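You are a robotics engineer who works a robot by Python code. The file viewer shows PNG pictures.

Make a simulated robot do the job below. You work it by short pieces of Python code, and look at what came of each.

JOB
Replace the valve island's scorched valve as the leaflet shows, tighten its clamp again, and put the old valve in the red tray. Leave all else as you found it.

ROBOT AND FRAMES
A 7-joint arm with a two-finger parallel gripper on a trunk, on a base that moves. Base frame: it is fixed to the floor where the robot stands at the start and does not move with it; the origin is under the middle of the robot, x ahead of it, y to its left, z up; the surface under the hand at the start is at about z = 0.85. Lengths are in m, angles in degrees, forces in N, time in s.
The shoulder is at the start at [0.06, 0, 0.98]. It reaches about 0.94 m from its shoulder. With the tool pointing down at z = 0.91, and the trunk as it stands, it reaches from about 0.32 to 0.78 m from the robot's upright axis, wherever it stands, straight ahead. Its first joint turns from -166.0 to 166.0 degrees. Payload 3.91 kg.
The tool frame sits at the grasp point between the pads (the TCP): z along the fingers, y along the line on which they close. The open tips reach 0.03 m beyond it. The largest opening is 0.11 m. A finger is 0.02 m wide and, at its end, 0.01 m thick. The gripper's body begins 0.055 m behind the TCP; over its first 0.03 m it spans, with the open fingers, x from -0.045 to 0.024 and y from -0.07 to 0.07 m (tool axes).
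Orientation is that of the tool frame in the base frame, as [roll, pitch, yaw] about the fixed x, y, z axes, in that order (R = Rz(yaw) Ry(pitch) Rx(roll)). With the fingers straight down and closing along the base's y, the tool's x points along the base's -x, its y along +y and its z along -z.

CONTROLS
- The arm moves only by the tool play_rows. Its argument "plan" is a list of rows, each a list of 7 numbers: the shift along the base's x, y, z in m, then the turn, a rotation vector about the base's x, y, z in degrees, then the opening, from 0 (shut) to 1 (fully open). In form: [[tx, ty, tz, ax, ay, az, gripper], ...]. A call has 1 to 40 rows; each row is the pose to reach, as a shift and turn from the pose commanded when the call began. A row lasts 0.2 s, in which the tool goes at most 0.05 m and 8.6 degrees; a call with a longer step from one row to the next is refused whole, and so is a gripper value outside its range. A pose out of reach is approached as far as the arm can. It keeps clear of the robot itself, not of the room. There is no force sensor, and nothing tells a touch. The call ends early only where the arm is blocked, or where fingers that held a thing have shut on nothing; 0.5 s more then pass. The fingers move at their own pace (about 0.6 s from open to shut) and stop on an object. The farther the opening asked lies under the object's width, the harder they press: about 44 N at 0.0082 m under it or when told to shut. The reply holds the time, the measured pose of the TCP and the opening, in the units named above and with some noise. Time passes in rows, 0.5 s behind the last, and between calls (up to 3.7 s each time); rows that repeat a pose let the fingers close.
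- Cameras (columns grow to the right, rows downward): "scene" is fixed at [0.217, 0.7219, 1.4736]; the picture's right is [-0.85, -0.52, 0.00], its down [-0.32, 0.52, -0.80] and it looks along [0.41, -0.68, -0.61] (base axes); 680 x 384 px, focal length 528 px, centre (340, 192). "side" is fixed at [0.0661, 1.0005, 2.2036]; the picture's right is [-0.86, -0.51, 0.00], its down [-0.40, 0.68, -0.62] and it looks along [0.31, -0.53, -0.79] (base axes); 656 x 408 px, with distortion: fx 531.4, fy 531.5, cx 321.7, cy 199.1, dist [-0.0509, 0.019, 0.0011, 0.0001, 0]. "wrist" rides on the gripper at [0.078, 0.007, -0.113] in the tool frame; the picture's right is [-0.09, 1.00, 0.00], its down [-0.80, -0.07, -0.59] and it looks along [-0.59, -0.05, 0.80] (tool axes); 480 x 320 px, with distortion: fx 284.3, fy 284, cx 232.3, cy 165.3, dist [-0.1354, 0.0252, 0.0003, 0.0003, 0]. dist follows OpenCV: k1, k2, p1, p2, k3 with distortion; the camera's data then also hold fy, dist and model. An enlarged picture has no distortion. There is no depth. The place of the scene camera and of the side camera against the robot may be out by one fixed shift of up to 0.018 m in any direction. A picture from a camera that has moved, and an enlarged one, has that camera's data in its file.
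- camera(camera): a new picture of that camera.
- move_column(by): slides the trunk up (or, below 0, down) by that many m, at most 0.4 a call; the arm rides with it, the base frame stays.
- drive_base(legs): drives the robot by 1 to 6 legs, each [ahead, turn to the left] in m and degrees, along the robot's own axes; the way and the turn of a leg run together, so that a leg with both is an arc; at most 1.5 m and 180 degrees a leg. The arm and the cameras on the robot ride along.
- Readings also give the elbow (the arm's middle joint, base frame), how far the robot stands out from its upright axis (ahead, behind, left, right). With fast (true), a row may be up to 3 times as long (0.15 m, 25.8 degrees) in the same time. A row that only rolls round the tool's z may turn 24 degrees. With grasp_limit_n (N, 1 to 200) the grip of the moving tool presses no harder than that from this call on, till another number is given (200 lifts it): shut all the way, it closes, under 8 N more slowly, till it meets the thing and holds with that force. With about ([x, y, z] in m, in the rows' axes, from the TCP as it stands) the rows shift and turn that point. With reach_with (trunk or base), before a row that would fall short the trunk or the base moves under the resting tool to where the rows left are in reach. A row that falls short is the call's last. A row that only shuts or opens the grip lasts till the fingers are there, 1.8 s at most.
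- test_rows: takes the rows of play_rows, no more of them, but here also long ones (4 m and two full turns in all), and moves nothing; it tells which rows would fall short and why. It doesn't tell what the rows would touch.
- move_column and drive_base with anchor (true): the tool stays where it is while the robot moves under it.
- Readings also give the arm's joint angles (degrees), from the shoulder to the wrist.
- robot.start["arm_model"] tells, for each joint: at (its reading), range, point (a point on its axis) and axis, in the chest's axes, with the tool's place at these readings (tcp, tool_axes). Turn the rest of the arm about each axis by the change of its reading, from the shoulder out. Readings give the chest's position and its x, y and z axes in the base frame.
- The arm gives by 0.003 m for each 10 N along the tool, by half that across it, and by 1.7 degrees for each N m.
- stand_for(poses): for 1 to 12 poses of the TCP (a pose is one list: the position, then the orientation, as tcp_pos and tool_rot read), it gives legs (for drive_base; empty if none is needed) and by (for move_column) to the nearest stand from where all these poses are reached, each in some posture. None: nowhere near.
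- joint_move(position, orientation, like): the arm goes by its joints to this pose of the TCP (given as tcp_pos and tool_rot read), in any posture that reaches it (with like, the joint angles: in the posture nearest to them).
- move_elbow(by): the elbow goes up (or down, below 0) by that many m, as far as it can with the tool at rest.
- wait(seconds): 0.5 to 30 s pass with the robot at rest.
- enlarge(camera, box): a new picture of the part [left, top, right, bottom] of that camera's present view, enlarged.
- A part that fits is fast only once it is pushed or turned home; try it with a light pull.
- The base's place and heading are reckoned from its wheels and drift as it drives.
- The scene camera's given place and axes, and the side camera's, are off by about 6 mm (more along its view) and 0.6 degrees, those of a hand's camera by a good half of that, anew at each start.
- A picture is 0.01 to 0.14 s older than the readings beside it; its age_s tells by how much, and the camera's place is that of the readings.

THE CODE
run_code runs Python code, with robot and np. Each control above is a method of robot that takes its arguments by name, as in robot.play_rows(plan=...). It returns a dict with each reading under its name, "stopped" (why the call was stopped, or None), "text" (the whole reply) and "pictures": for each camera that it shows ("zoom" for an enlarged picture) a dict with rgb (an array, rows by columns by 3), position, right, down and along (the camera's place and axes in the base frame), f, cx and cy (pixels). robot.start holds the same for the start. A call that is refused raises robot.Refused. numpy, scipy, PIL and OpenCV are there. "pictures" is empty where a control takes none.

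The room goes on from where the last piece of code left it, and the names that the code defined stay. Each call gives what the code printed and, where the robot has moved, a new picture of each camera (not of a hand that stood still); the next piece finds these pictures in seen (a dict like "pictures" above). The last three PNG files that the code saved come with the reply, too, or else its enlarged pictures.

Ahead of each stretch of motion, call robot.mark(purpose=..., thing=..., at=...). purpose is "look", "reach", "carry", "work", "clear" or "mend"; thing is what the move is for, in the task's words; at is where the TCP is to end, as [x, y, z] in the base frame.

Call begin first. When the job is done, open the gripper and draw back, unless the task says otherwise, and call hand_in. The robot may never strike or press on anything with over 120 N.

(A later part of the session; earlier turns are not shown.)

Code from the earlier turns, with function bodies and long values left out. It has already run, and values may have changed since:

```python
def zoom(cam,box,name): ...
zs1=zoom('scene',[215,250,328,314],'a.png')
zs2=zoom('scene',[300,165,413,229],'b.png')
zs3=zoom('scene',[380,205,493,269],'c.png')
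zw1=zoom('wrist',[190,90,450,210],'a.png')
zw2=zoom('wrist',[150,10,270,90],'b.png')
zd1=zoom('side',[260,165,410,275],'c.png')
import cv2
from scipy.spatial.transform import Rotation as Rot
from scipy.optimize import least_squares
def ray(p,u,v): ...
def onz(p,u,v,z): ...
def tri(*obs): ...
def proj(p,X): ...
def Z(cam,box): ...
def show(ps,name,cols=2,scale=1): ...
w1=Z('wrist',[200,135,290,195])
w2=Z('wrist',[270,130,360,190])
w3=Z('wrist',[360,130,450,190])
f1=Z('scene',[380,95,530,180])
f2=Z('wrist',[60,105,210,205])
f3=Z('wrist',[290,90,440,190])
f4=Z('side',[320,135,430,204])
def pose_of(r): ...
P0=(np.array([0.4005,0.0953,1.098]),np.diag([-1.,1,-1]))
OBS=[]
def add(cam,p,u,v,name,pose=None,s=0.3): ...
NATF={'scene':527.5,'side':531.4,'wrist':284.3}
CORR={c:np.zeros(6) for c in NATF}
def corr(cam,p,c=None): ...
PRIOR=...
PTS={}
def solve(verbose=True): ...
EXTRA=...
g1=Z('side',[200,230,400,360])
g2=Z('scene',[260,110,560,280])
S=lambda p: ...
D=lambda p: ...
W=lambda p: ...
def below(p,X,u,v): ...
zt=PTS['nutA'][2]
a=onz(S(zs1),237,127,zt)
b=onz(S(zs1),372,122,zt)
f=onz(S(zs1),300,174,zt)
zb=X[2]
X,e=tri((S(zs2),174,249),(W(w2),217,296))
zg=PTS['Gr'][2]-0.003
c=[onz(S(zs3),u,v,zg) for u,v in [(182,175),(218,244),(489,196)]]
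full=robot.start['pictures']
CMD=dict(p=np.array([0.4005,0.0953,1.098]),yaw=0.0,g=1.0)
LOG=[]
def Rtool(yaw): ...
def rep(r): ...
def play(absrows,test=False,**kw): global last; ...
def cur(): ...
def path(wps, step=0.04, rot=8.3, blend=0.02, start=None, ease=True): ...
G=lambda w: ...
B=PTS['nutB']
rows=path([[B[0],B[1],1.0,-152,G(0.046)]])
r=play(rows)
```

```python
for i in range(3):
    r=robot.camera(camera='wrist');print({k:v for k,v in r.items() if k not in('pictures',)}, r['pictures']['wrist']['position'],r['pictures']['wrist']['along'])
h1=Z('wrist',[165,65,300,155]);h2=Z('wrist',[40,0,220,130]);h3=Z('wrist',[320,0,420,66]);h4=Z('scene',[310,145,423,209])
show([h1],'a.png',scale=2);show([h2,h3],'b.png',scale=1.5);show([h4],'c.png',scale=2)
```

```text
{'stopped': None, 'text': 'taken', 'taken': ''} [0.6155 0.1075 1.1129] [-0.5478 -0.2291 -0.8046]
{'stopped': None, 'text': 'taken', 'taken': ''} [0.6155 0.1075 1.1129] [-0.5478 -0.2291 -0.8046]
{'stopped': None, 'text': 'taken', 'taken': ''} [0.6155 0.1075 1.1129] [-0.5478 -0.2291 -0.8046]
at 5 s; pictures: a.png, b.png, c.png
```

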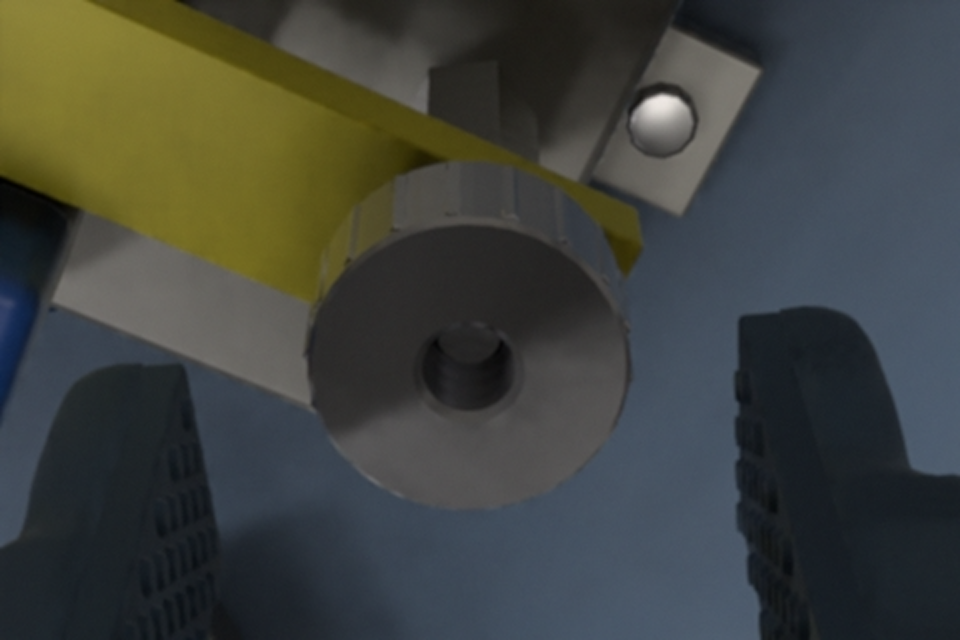

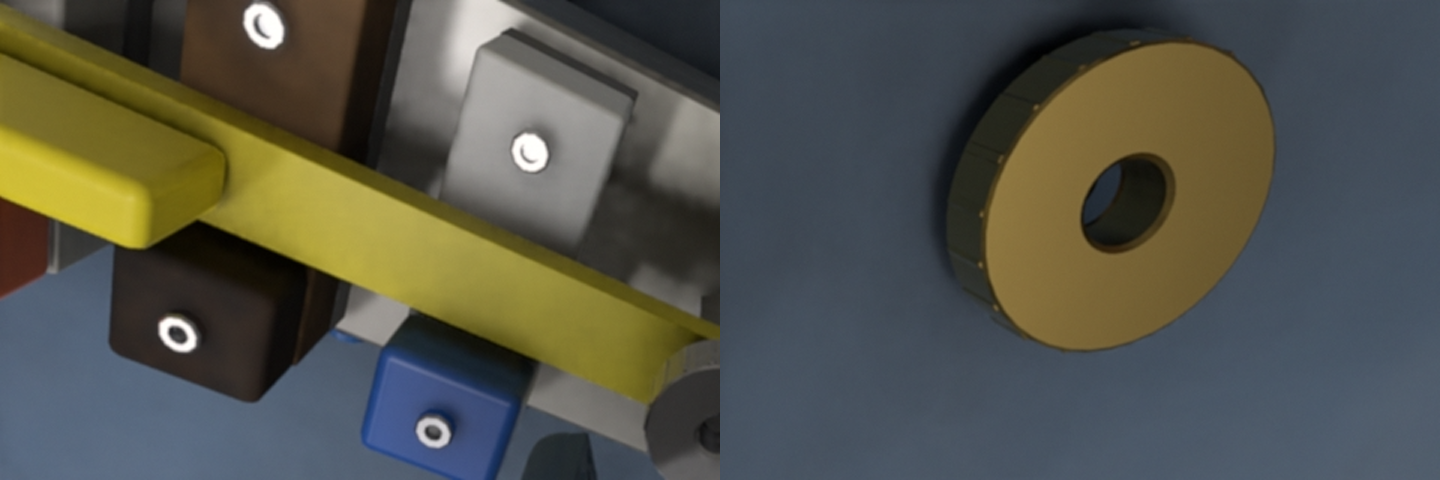

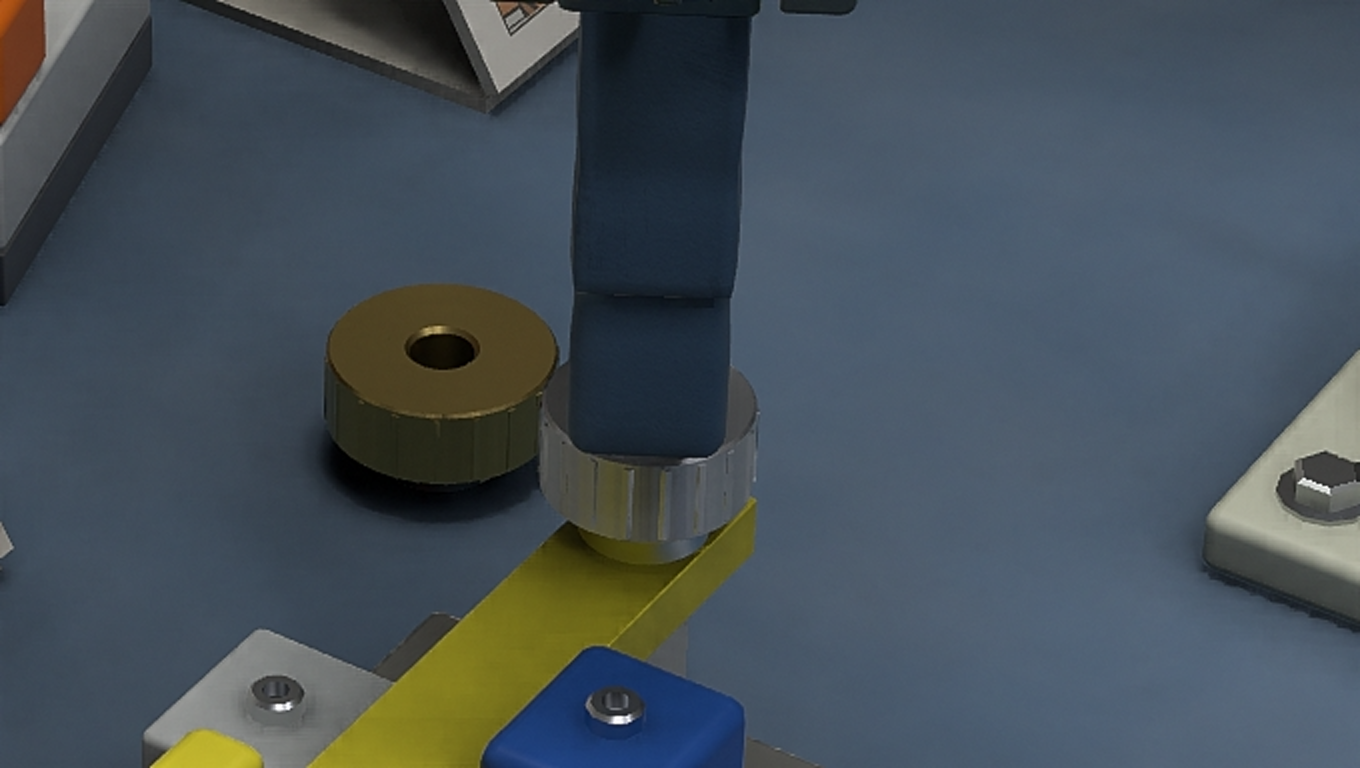

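```python
P1=pose_of(last)
add('wrist',h1,469/2,369/2,'nutB',P1);add('wrist',h2,433/1.5,432/1.5,'V4c',P1);add('wrist',h2,177/1.5,335/1.5,'V3c',P1);add('wrist',h2,530/1.5,153/1.5,'V4r',P1)
add('wrist',h3,(1128-720)/1.5,203/1.5,'brass',P1);add('wrist',h2,263/1.5,26/1.5,'V3r',P1);add('wrist',w2,172,281,'V3r',P0);add('side',zd1,242,153,'V3r')
add('wrist',h1,52/2,304/2,'cornerB',P1)
solve()
```

```text
scene [ 0.0114 -0.0045  0.0133] [-0.1522  0.5048 -0.2315] sd [0.0025 0.002  0.002 ] [0.1433 0.1622 0.1416]
side [ 0.0165 -0.0044  0.0224] [-0.3472 -0.2252 -0.0802] sd [0.0047 0.0041 0.0048] [0.1544 0.1701 0.1643]
wrist [-0.0007  0.001  -0.0053] [-0.2894  0.3554  0.225 ] sd [0.0004 0.0005 0.0008] [0.1265 0.0822 0.1119]
Gc [0.3899 0.0491 0.9087] [0.0004 0.0005 0.0011]
Gr [0.4278 0.0872 0.8874] [0.0005 0.0004 0.001 ]
T:Lm [-0.0095 -0.0552  0.0301] [0.0002 0.0003 0.0005]
T:Lp [ 0.0094 -0.0552  0.0301] [0.0002 0.0003 0.0005]
T:Rm [-0.0095  0.0554  0.0301] [0.0002 0.0003 0.0006]
T:Rp [0.0096 0.0554 0.0301] [0.0002 0.0003 0.0005]
T:s1 [ 0.0231  0.045  -0.0631] [0.0005 0.0004 0.0007]
T:s2 [ 0.0233  0.0244 -0.0631] [0.0005 0.0003 0.0007]
V3c [0.5188 0.1795 0.9495] [0.0004 0.0004 0.0007]
V3r [0.572  0.1775 0.9281] [0.0004 0.0004 0.0009]
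V4c [0.5172 0.1302 0.9496] [0.0003 0.0003 0.0007]
V4r [0.5703 0.1282 0.9281] [0.0003 0.0003 0.0009]
brass [ 0.6302 -0.02    0.8734] [0.0005 0.0007 0.0014]
cornerA [0.5093 0.3479 0.8897] [0.0009 0.001  0.0012]
cornerB [0.4972 0.0657 0.8897] [0.0007 0.0013 0.0012]
nutA [0.5515 0.33   0.9563] [0.0007 0.0007 0.0008]
nutB [0.542  0.0771 0.9562] [0.0003 0.0002 0.0008]
  res scene cornerB [-0.4751  0.9936]
  res wrist cornerB [1.8174 0.1945]
  res side cornerB [-0.3197  0.7637]
  res wrist cornerB [52.937  21.6083]
cost 522.8506401928541
at 5 s; pictures: none, as the robot has not moved
```

```python
OBS.pop()
solve()
```

```text
scene [ 0.011  -0.0043  0.0148] [-0.1531  0.568  -0.3457] sd [0.0024 0.0019 0.0019] [0.1385 0.157  0.1391]
side [ 0.0148 -0.0039  0.0256] [-0.3356 -0.1459 -0.1685] sd [0.0046 0.004  0.0046] [0.1509 0.1651 0.1635]
wrist [-0.0005  0.0012 -0.0046] [-0.1886  0.2851  0.195 ] sd [0.0004 0.0005 0.0008] [0.1219 0.0803 0.1116]
Gc [0.3897 0.049  0.9091] [0.0004 0.0005 0.0011]
Gr [0.4275 0.087  0.8876] [0.0005 0.0004 0.001 ]
T:Lm [-0.0095 -0.055   0.0301] [0.0002 0.0003 0.0005]
T:Lp [ 0.0094 -0.055   0.03  ] [0.0002 0.0003 0.0005]
T:Rm [-0.0095  0.0552  0.0301] [0.0002 0.0003 0.0006]
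T:Rp [0.0095 0.0552 0.0301] [0.0002 0.0003 0.0005]
T:s1 [ 0.0229  0.0449 -0.0628] [0.0005 0.0004 0.0007]
T:s2 [ 0.023   0.0244 -0.0628] [0.0005 0.0003 0.0007]
V3c [0.5186 0.1794 0.9492] [0.0004 0.0003 0.0007]
V3r [0.5718 0.1774 0.9277] [0.0004 0.0004 0.0009]
V4c [0.517  0.1301 0.9493] [0.0003 0.0003 0.0007]
V4r [0.57   0.1281 0.9277] [0.0003 0.0003 0.0009]
brass [ 0.63   -0.02    0.8728] [0.0005 0.0007 0.0014]
cornerA [0.5088 0.347  0.8898] [0.0008 0.0009 0.001 ]
cornerB [0.4967 0.0631 0.8898] [0.0005 0.0005 0.001 ]
nutA [0.5512 0.3293 0.9558] [0.0007 0.0007 0.0008]
nutB [0.5418 0.0769 0.9557] [0.0003 0.0002 0.0008]
cost 15.957236839692234
at 5 s; pictures: none, as the robot has not moved
```

```python
r=play(path([[0.5415,0.0760,0.969,-156,G(0.046)]],step=0.02))
h1=Z('wrist',[150,85,315,195]);h4=Z('scene',[310,145,423,209])
show([h1],'a.png',scale=2);show([h4],'c.png',scale=2)
print(proj(W(h1),PTS['nutB'])*2)
```

```text
t 5.8 tcp [0.5403 0.0763 0.9683] err mm [-1.2  0.3 -0.7] rot err [0.  0.  0.2] yaw -156.0 open 0.0451 j [-15.2, 20.7, -7.6, 100.7, 3.1, 58.8, 162.4] stopped None
[[493.7302 325.0536]]
at 6 s; pictures: scene, wrist, side, a.png, c.png
```

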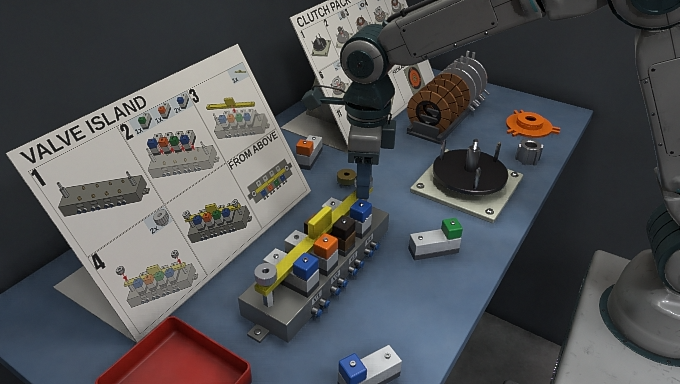

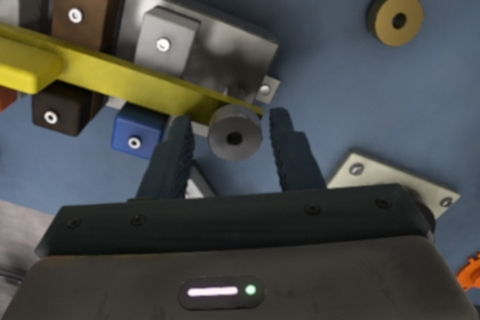

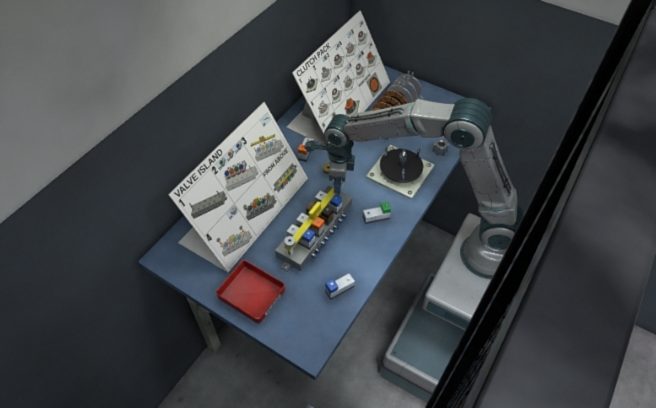

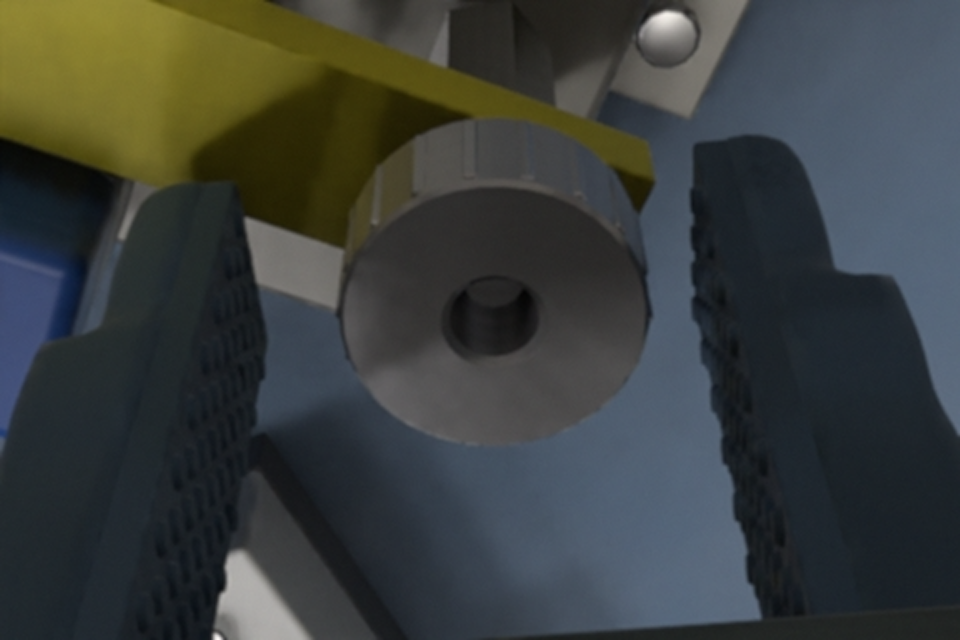

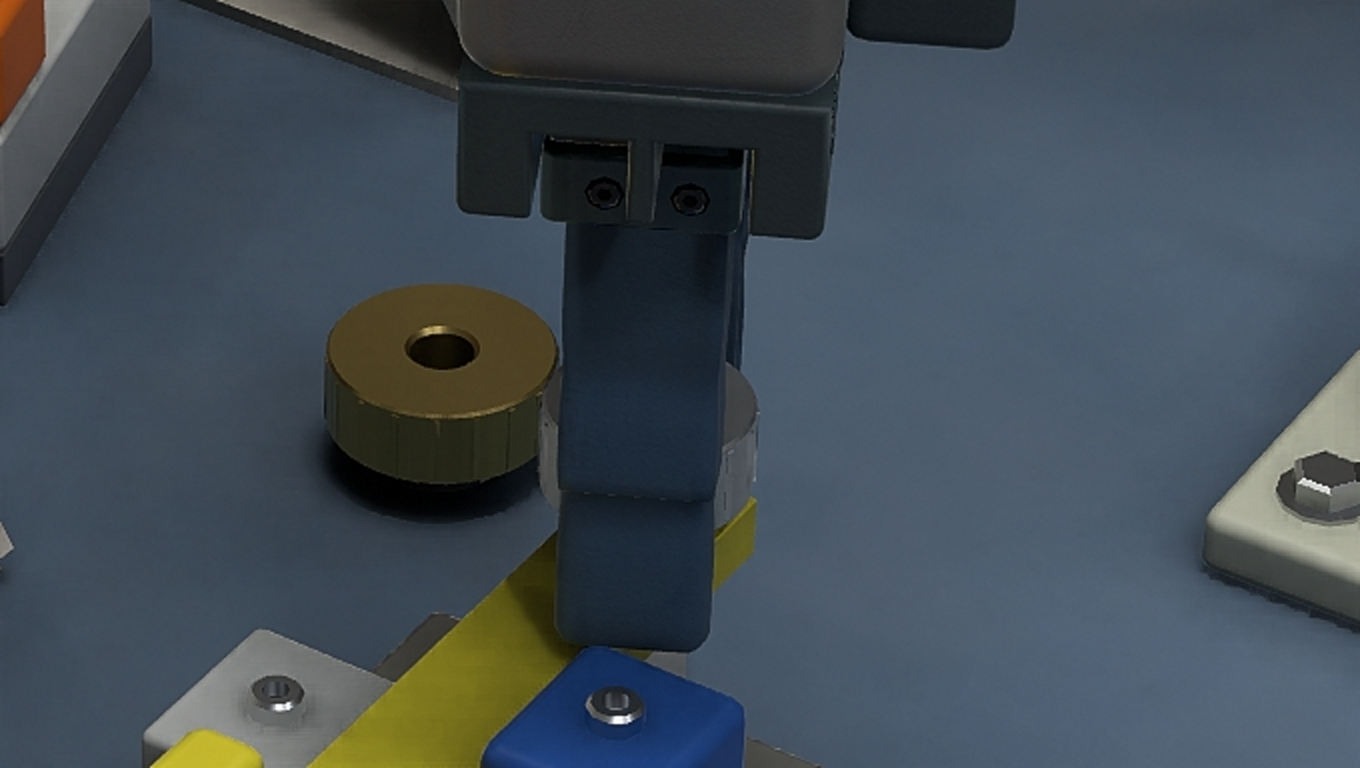

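```python
HE=[]
def he_add(r,p):
    t,R=pose_of(r);HE.append(np.r_[R.T@(p['position']-t),Rot.from_matrix(R.T@np.stack([p['right'],p['down'],p['along']],1)).as_rotvec()])
he_add(robot.start,robot.start['pictures']['wrist']);he_add(LOG[0][1],h2);he_add(last,h1)
print(np.array(HE))
def T(p):
    m=np.mean(HE,0);q=dict(p);q['position']=(m[:3]*len(HE)+3*np.array([.078,.007,-.113]))/(len(HE)+3)
    q['right'],q['down'],q['along']=Rot.from_rotvec(m[3:]).as_matrix().T
    return corr('wrist',q)
def campose(p):
    m=np.mean(HE,0);pos=(m[:3]*len(HE)+3*np.array([.078,.007,-.113]))/(len(HE)+3)
    R=np.stack([p['right'],p['down'],p['along']],1)@Rot.from_rotvec(m[3:]).as_matrix().T
    return p['position']-R@pos,R
def circ(p,uv,rad=None,z=None,z0=0.013):
    # horizontal circle through pixels; either radius or z is known
    def f(x):
        zz=x[2] if z is None else z; rr=rad if z is None else x[2]
        return [np.linalg.norm(onz(p,u,v,zz)[:2]-x[:2])-rr for u,v in uv]
    zi=z0 if z is None else z
    c=np.mean([onz(p,u,v,zi) for u,v in uv],0)
    s=least_squares(f,[c[0],c[1],zi if z is None else .015],x_scale=.001);return s.x,np.abs(s.fun).max()
print(onz(T(h1),492/2,318/2,0.013),campose(h1)[0])
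uv=np.array([(342,315),(490,186),(647,305),(497,444),(385,222),(385,404),(608,400),(602,218)])/2
print(circ(T(h1),uv,z=0.013),circ(T(h1),uv,rad=0.015))
print(onz(T(h1),236/2,182/2,0.03),onz(T(h1),695/2,143/2,0.03))
```

```text
[[ 0.0791  0.0072 -0.1139 -0.4813 -0.5232  1.5979]
 [ 0.0779  0.007  -0.1128 -0.4809 -0.5286  1.5965]
 [ 0.0797  0.0052 -0.1127 -0.4826 -0.5267  1.5977]]
[0.0009 0.0014 0.013 ] [0.5407 0.0781 0.968 ]
(array([0.0005, 0.0017, 0.0143]), np.float64(0.0002830565873988434)) (array([-0.0033,  0.0014,  0.0192]), np.float64(0.00029761092047460476))
[ 0.0087 -0.0235  0.03  ] [0.0088 0.0225 0.03  ]
at 6 s; pictures: none, as the robot has not moved
```

```python
def roll(start,to,rate=22):
    s=np.array(start,float);d=to-s[3];n=int(np.ceil(abs(d)/rate));w=np.r_[.5,np.ones(n-1),.5]
    return [np.r_[s[:3],s[3]+d*t,s[4]] for t in np.cumsum(w)/w.sum()]
def grip(s,g): return [np.r_[s[:4],g]]
NB=np.array([0.5426,0.0748,0.969])
rows=[np.r_[NB,-156,G(0.038)]];rows+=grip(rows[-1],0)
robot.mark(purpose='work',thing='clamp nut beside V4',at=NB.tolist())
rows+=roll(rows[-1],168)
r=play(rows);print(r['text'])
def look(sbox=None):
    global h1,h4
    h1=Z('wrist',[150,85,315,195]);show([h1],'a.png',scale=2)
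    t,R=campose(h1);print('cam tcp',t,'err mm',np.round((t-CMD['p'])*1000,1),'rot',np.round(Rot.from_matrix(R@Rtool(CMD['yaw']).T).as_rotvec(degrees=True),2))
    he_add(last,h1)
    if sbox: h4=Z('scene',sbox);show([h4],'c.png',scale=2)
BOXB=[310,145,423,209];BOXA=[210,240,323,304]
look(BOXB)
```

```text
t 10.0 tcp [0.5416 0.0753 0.9699] err mm [-1.   0.5  0.9] rot err [0.14 0.18 0.4 ] yaw 168.0 open 0.0283 j [33.8, 31.7, 58.4, 100.4, -29.5, 64.9, -134.5] stopped None
time: 10.0
tcp_pos: [0.5416, 0.0753, 0.9699]
tool_rot: [-179.9, 0.2, -11.6]
opening: 0.0283
joint angles: [33.8, 31.7, 58.4, 100.4, -29.5, 64.9, -134.5]
elbow: [0.2589, -0.0954, 1.2944]
joints allow a turn about the tool's z of: [340.0, -60.0]
trunk travel left (down, up): [-0.425, 0.185]
robot x, y, heading: [-0.0021, 0.0002, 0.1]
stands out: [0.644, 0.25, 0.258, 0.258]
chest position: [-0.0004, -0.0, 0.9814]
chest axes: [[1.0, 0.0, 0.0001], [0.0, 1.0, -0.0003], [-0.0001, 0.0003, 1.0]]
cam tcp [0.5419 0.0758 0.9694] err mm [-0.7  1.   0.4] rot [0.16 0.1  0.46]
at 10 s; pictures: scene, wrist, side, a.png, c.png
```

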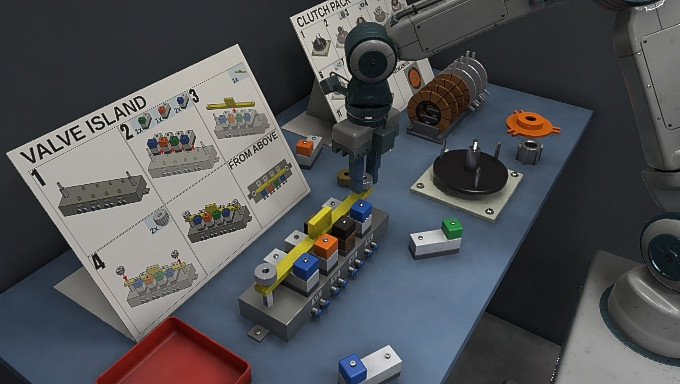

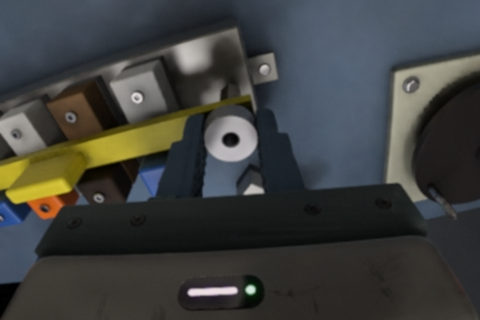

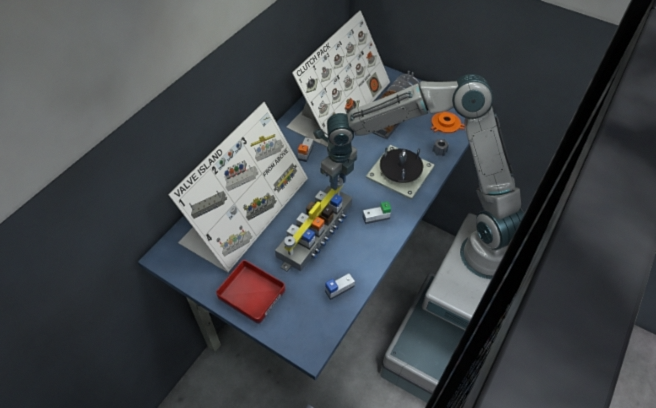

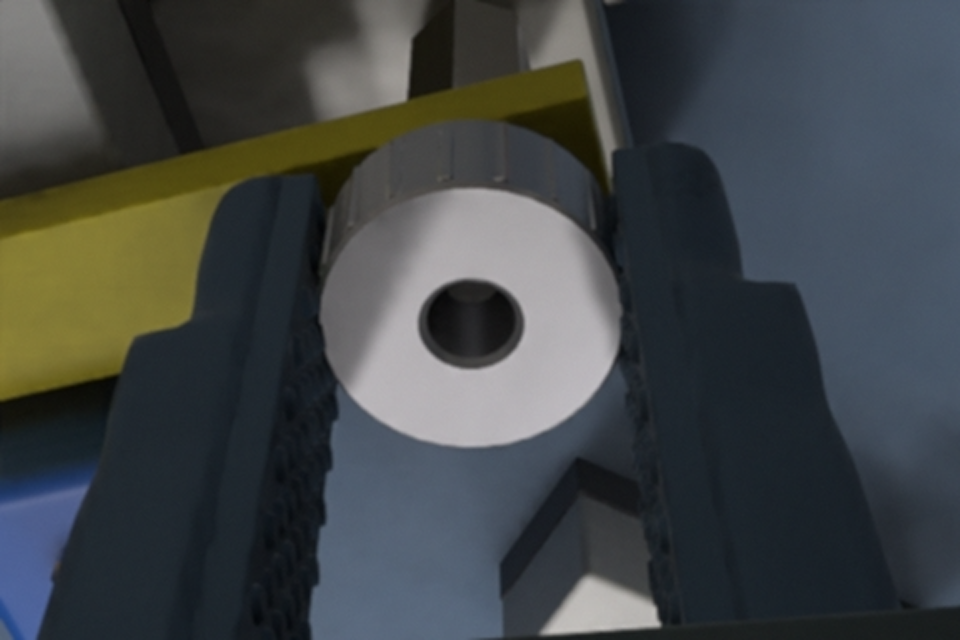

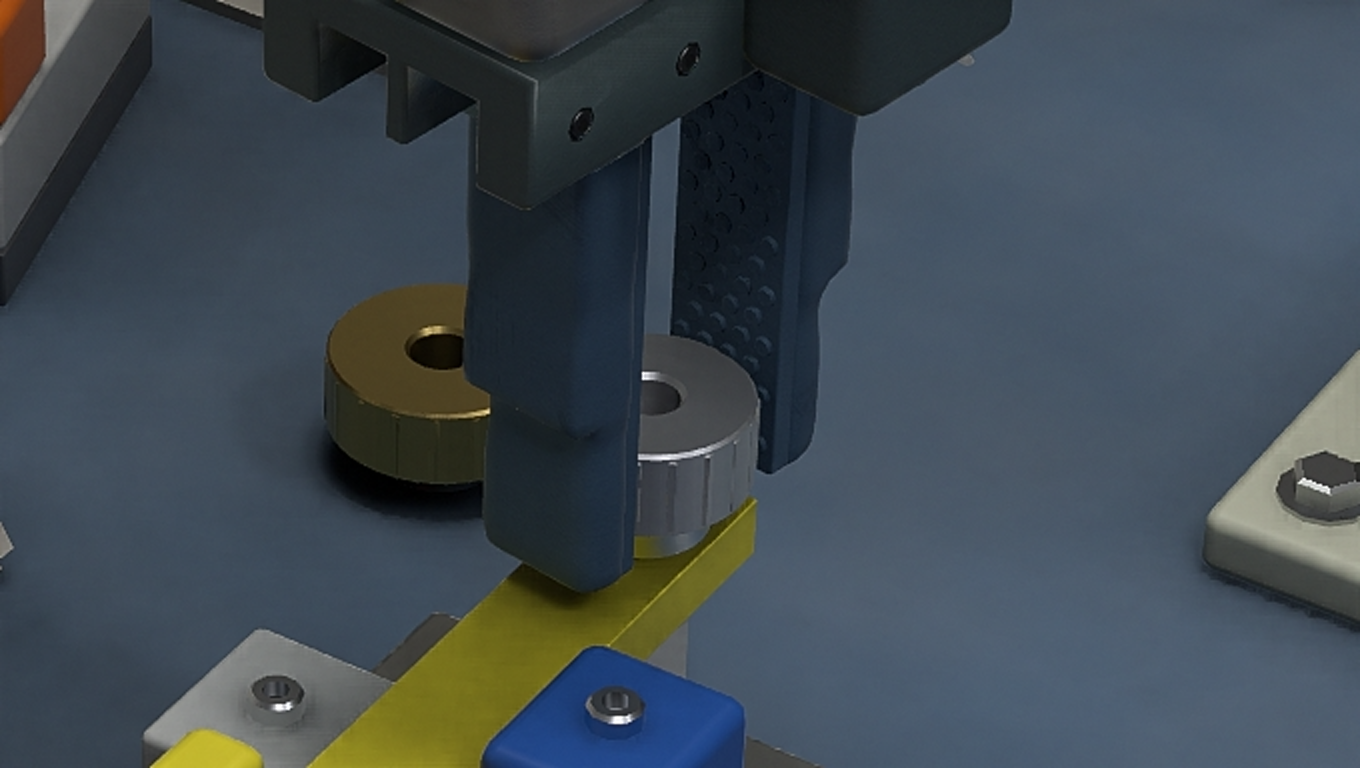

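```python
def unscrew(xy,z,y0,y1,pull=0.0035):
    rows=grip(cur(),G(0.040))
    rows.append(np.r_[xy,z,rows[-1][3]-8,G(0.040)])
    rows+=roll(rows[-1],y0);rows+=grip(rows[-1],0)
    rows.append(np.r_[xy,z+pull,y0+8,0]);rows+=roll(rows[-1],y1)
    return play(rows)
r=unscrew([0.5424,0.0755],0.970,-156,168)
look(BOXB)
```

```text
t 18.5 tcp [0.5438 0.0763 0.9712] err mm [ 1.4  0.8 -2.3] rot err [ 0.12  0.08 -0.2 ] yaw 168.0 open 0.0287 j [32.7, 30.6, 56.5, 100.3, -27.9, 64.5, -135.3] stopped None
cam tcp [0.5423 0.0761 0.9708] err mm [-0.1  0.6 -2.7] rot [ 0.15  0.13 -0.18]
at 19 s; pictures: scene, wrist, side, a.png, c.png
```

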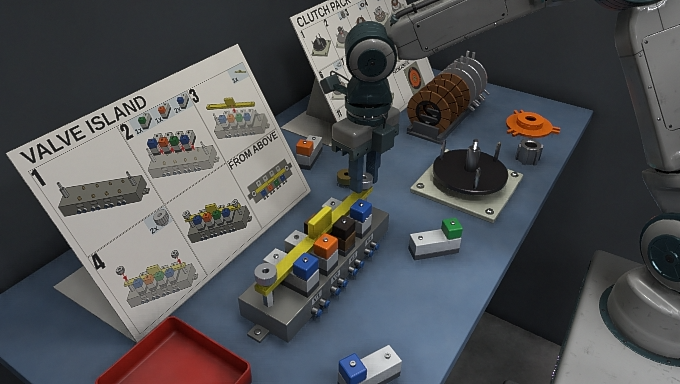

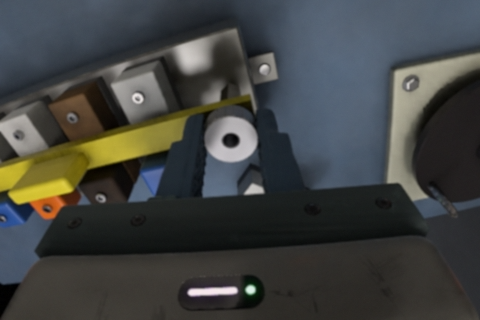

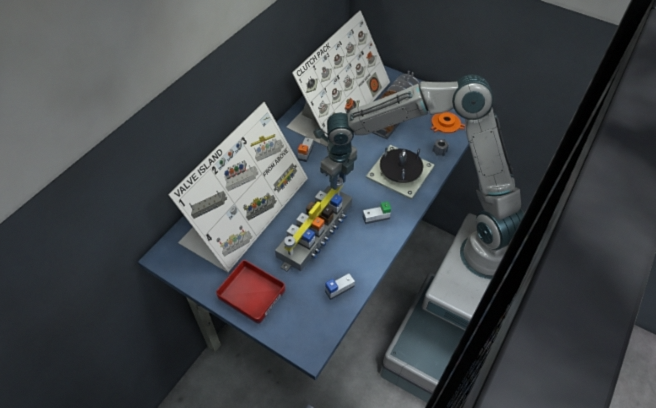

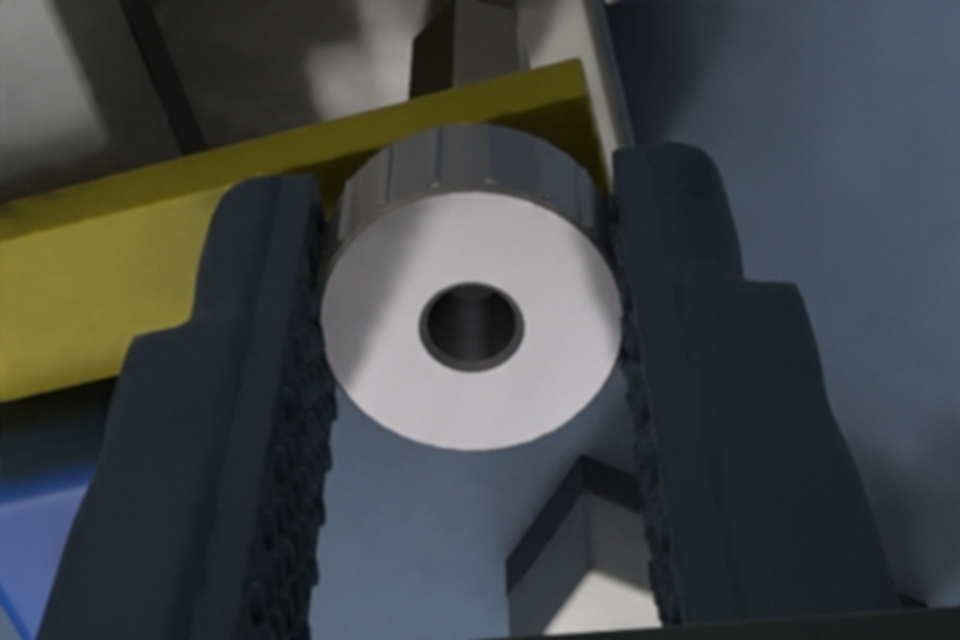

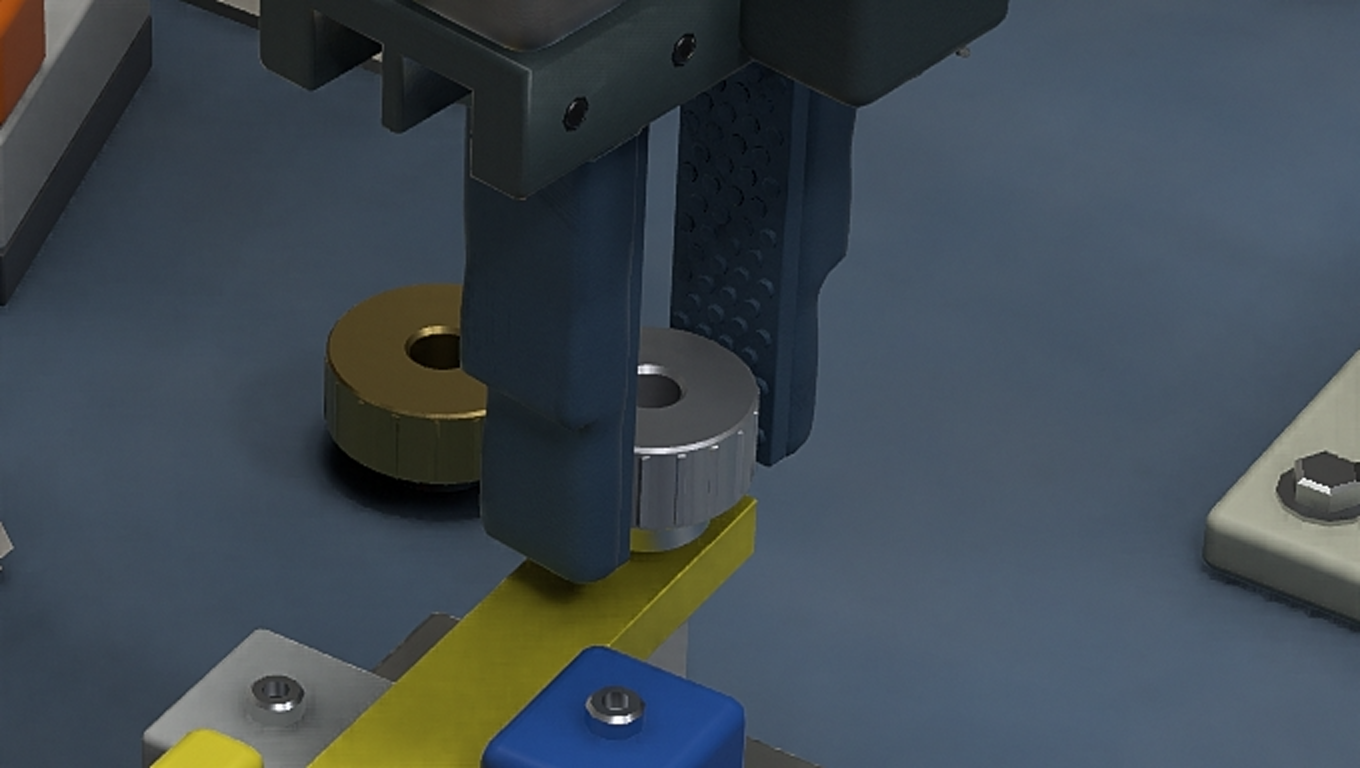

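```python
r=unscrew([0.5424,0.0755],0.9712,-156,168)
look(BOXB)
```

```text
t 27.1 tcp [0.5437 0.0757 0.9736] err mm [ 1.3  0.2 -1.1] rot err [-0.27  0.16 -0.1 ] yaw 168.0 open 0.0288 j [32.2, 30.4, 56.0, 100.0, -27.7, 64.8, -135.5] stopped None
cam tcp [0.5423 0.075  0.9723] err mm [-0.1 -0.5 -2.4] rot [-0.15  0.22 -0.08]
at 27 s; pictures: scene, wrist, side, a.png, c.png
```

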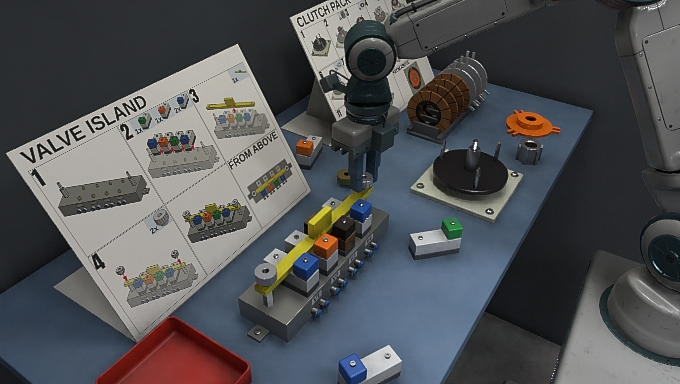

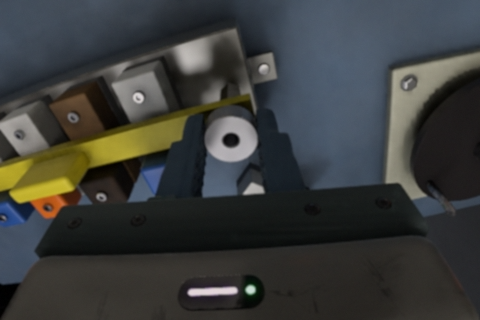

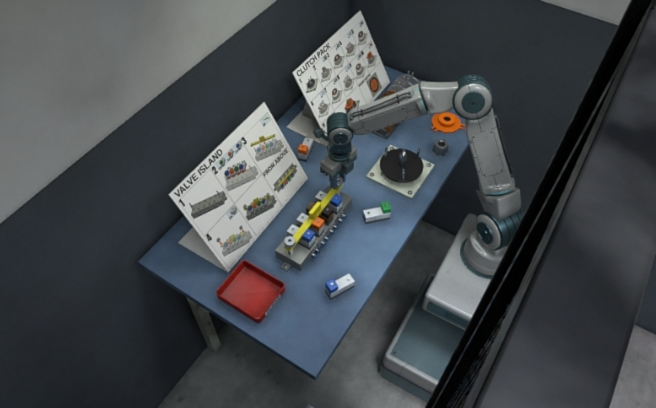

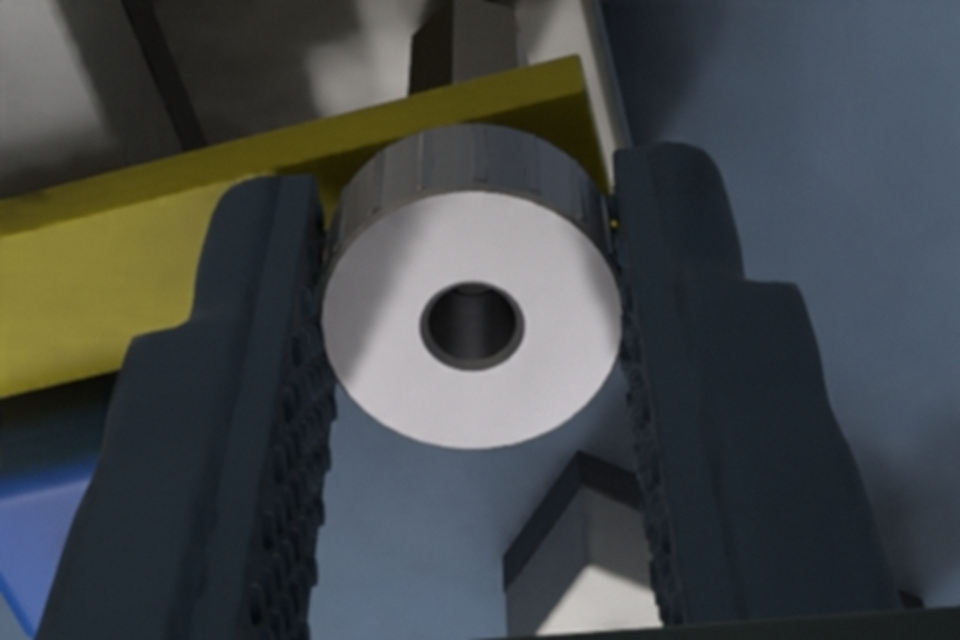

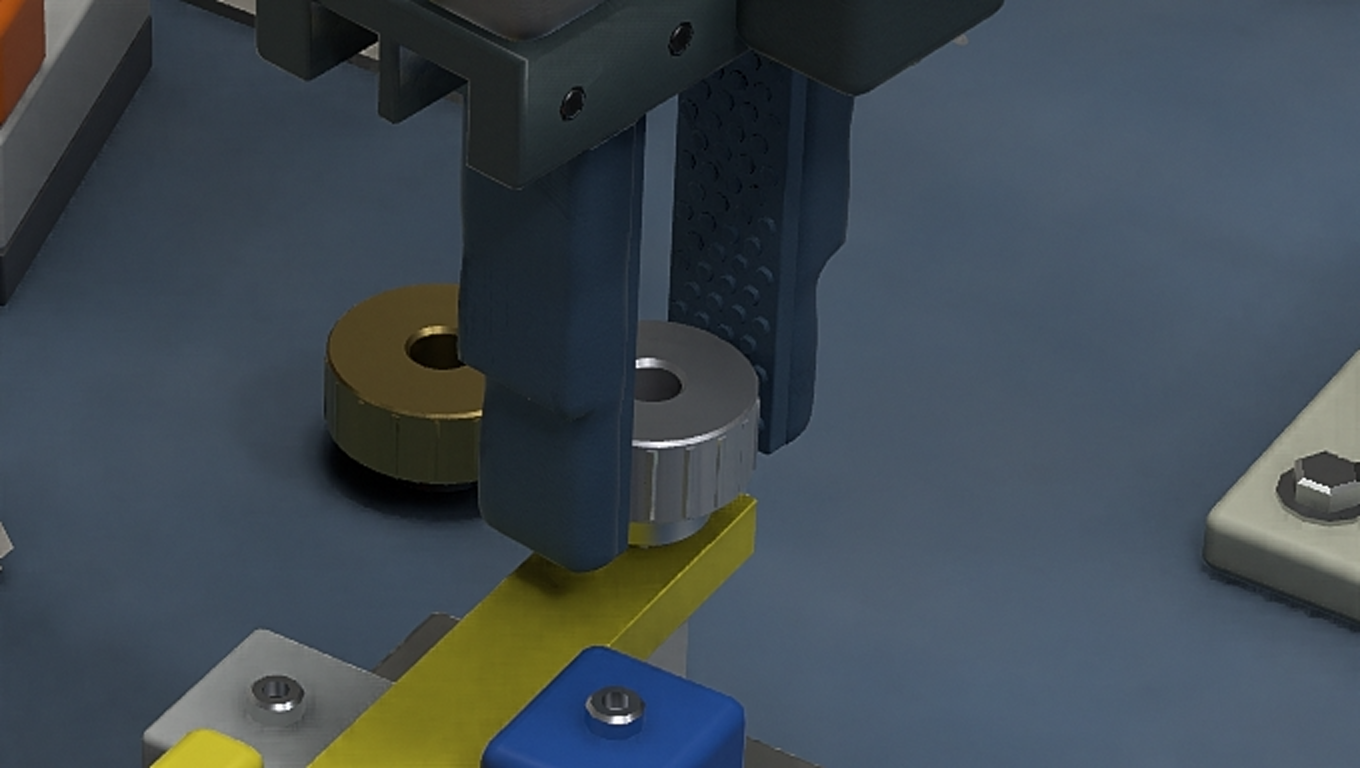

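```python
r=unscrew([0.5424,0.0755],0.9723,-156,168)
look(BOXB)
```

```text
t 35.6 tcp [0.5447 0.0764 0.9746] err mm [ 2.3  0.9 -1.2] rot err [-0.  0. -0.] yaw 168.0 open 0.0287 j [31.6, 29.5, 54.6, 100.1, -26.4, 64.3, -136.7] stopped None
cam tcp [0.5421 0.0767 0.9727] err mm [-0.3  1.2 -3.1] rot [-0.04  0.11 -0.01]
at 36 s; pictures: scene, wrist, side, a.png, c.png
```

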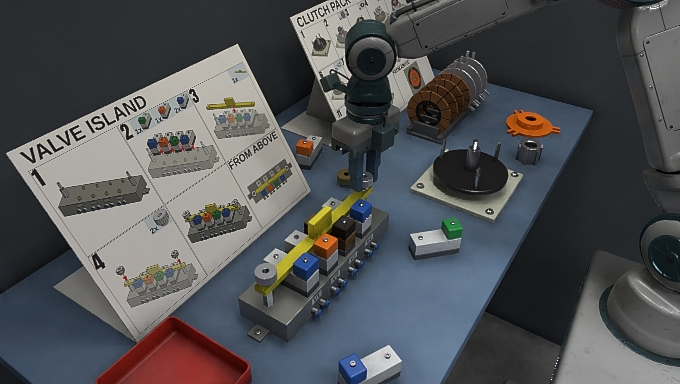

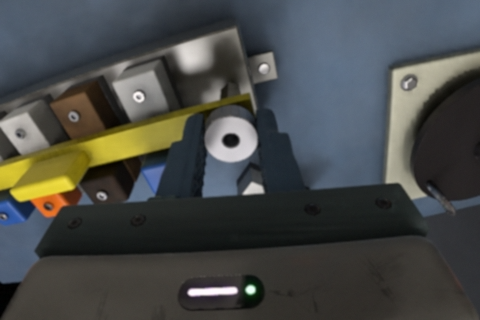

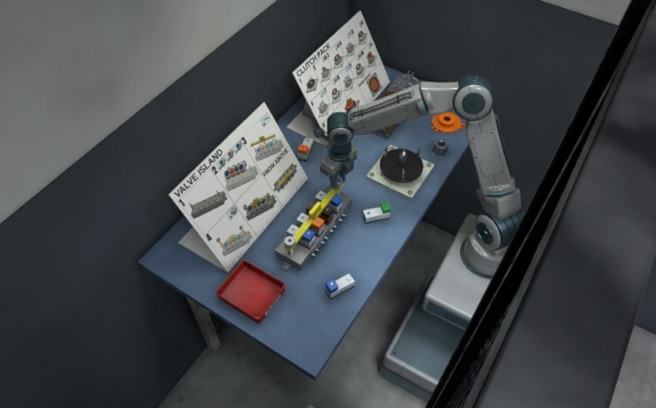

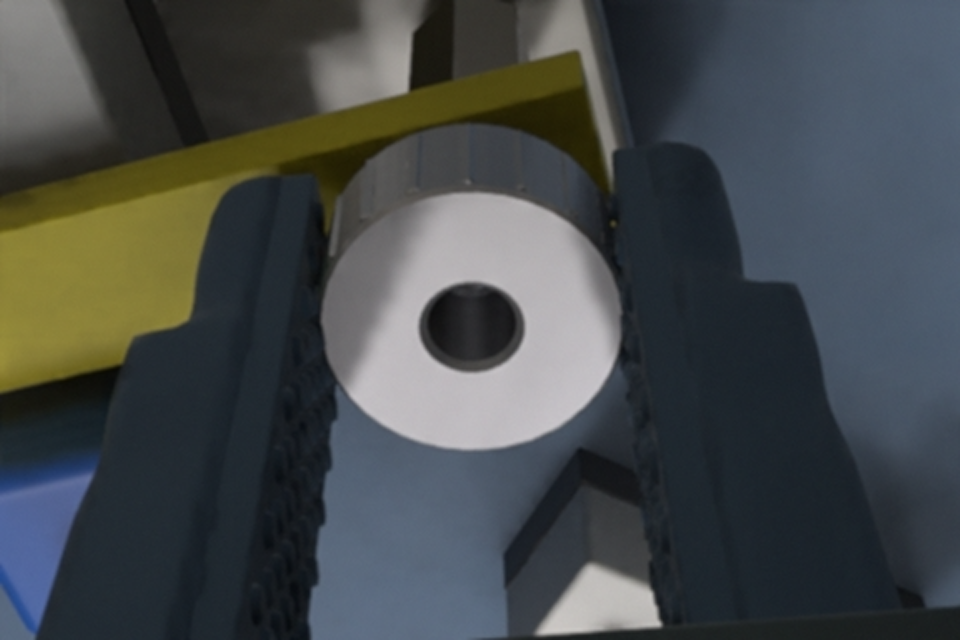

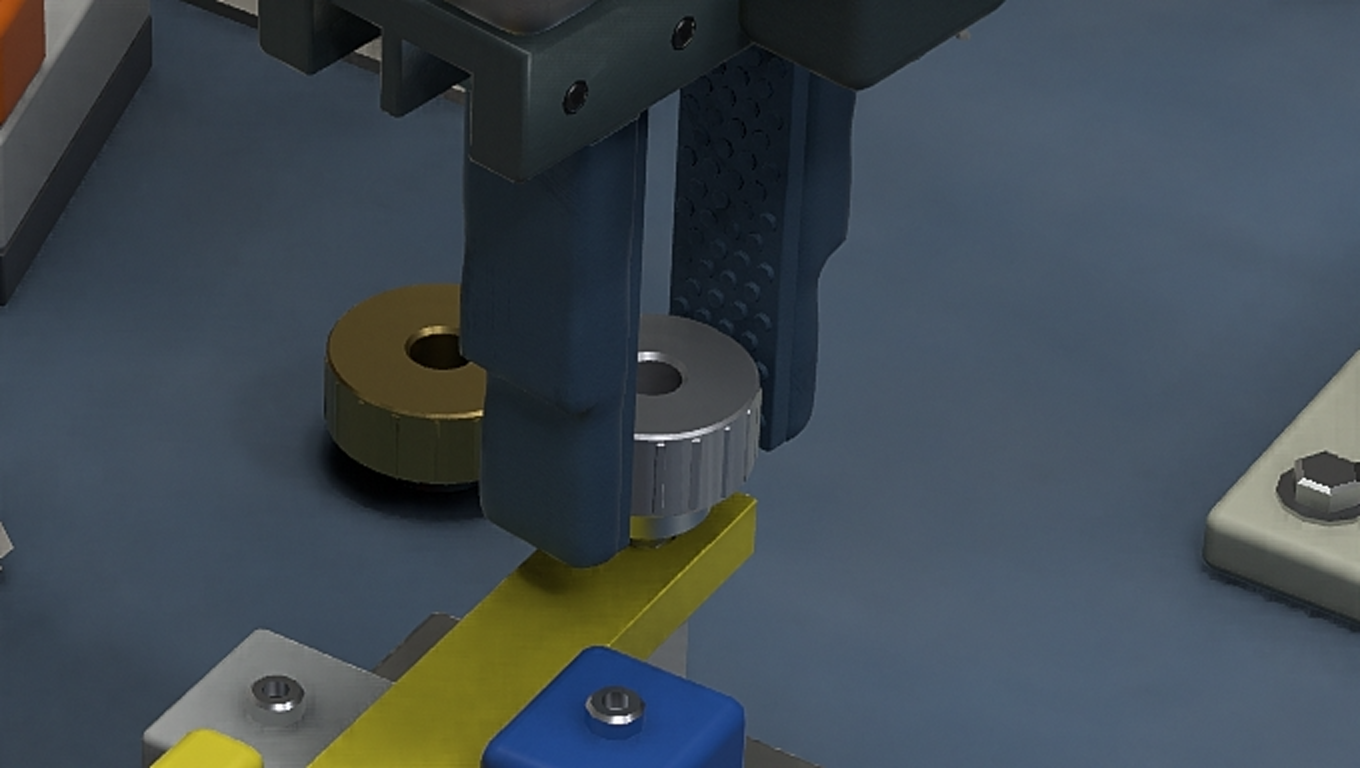

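```python
def track(a,b,box,m=25):
    l,t,r_,bt=box;g=lambda p:cv2.cvtColor(p['rgb'],cv2.COLOR_RGB2GRAY).astype(np.float32)
    M=cv2.matchTemplate(g(b)[t-m:bt+m,l-8:r_+8],g(a)[t:bt,l:r_],cv2.TM_CCOEFF_NORMED)
    _,sc,_,(x,y)=cv2.minMaxLoc(M);dy=0
    if 0<y<M.shape[0]-1: dy=.5*(M[y-1,x]-M[y+1,x])/(M[y-1,x]-2*M[y,x]+M[y+1,x])
    return x-8,y+dy-m,sc
z=0.9723;top=152;nB=4
for k in range(3):
    prev=h4;z+=0.00113
    unscrew([0.5424,0.0755],z,-156,168);look(BOXB);nB+=1
    dx,dy,sc=track(prev,h4,[324,int(top),372,int(top)+72]);top+=dy
    print(nB,'rise px',-dy,dx,sc)
    if not(2<-dy<5.2) or sc<.7: break
```

```text
t 44.2 tcp [0.5428 0.0753 0.9764] err mm [ 0.4 -0.2 -0.5] rot err [-0.12 -0.08  0.3 ] yaw 168.0 open 0.0282 j [31.1, 28.9, 53.9, 99.9, -25.7, 64.4, -137.4] stopped None
cam tcp [0.5423 0.0754 0.9771] err mm [-0.1 -0.1  0.1] rot [-0.13 -0.07  0.2 ]
5 rise px 10.088395 3 0.937018096446991
at 44 s; pictures: scene, wrist, side, a.png, c.png
```

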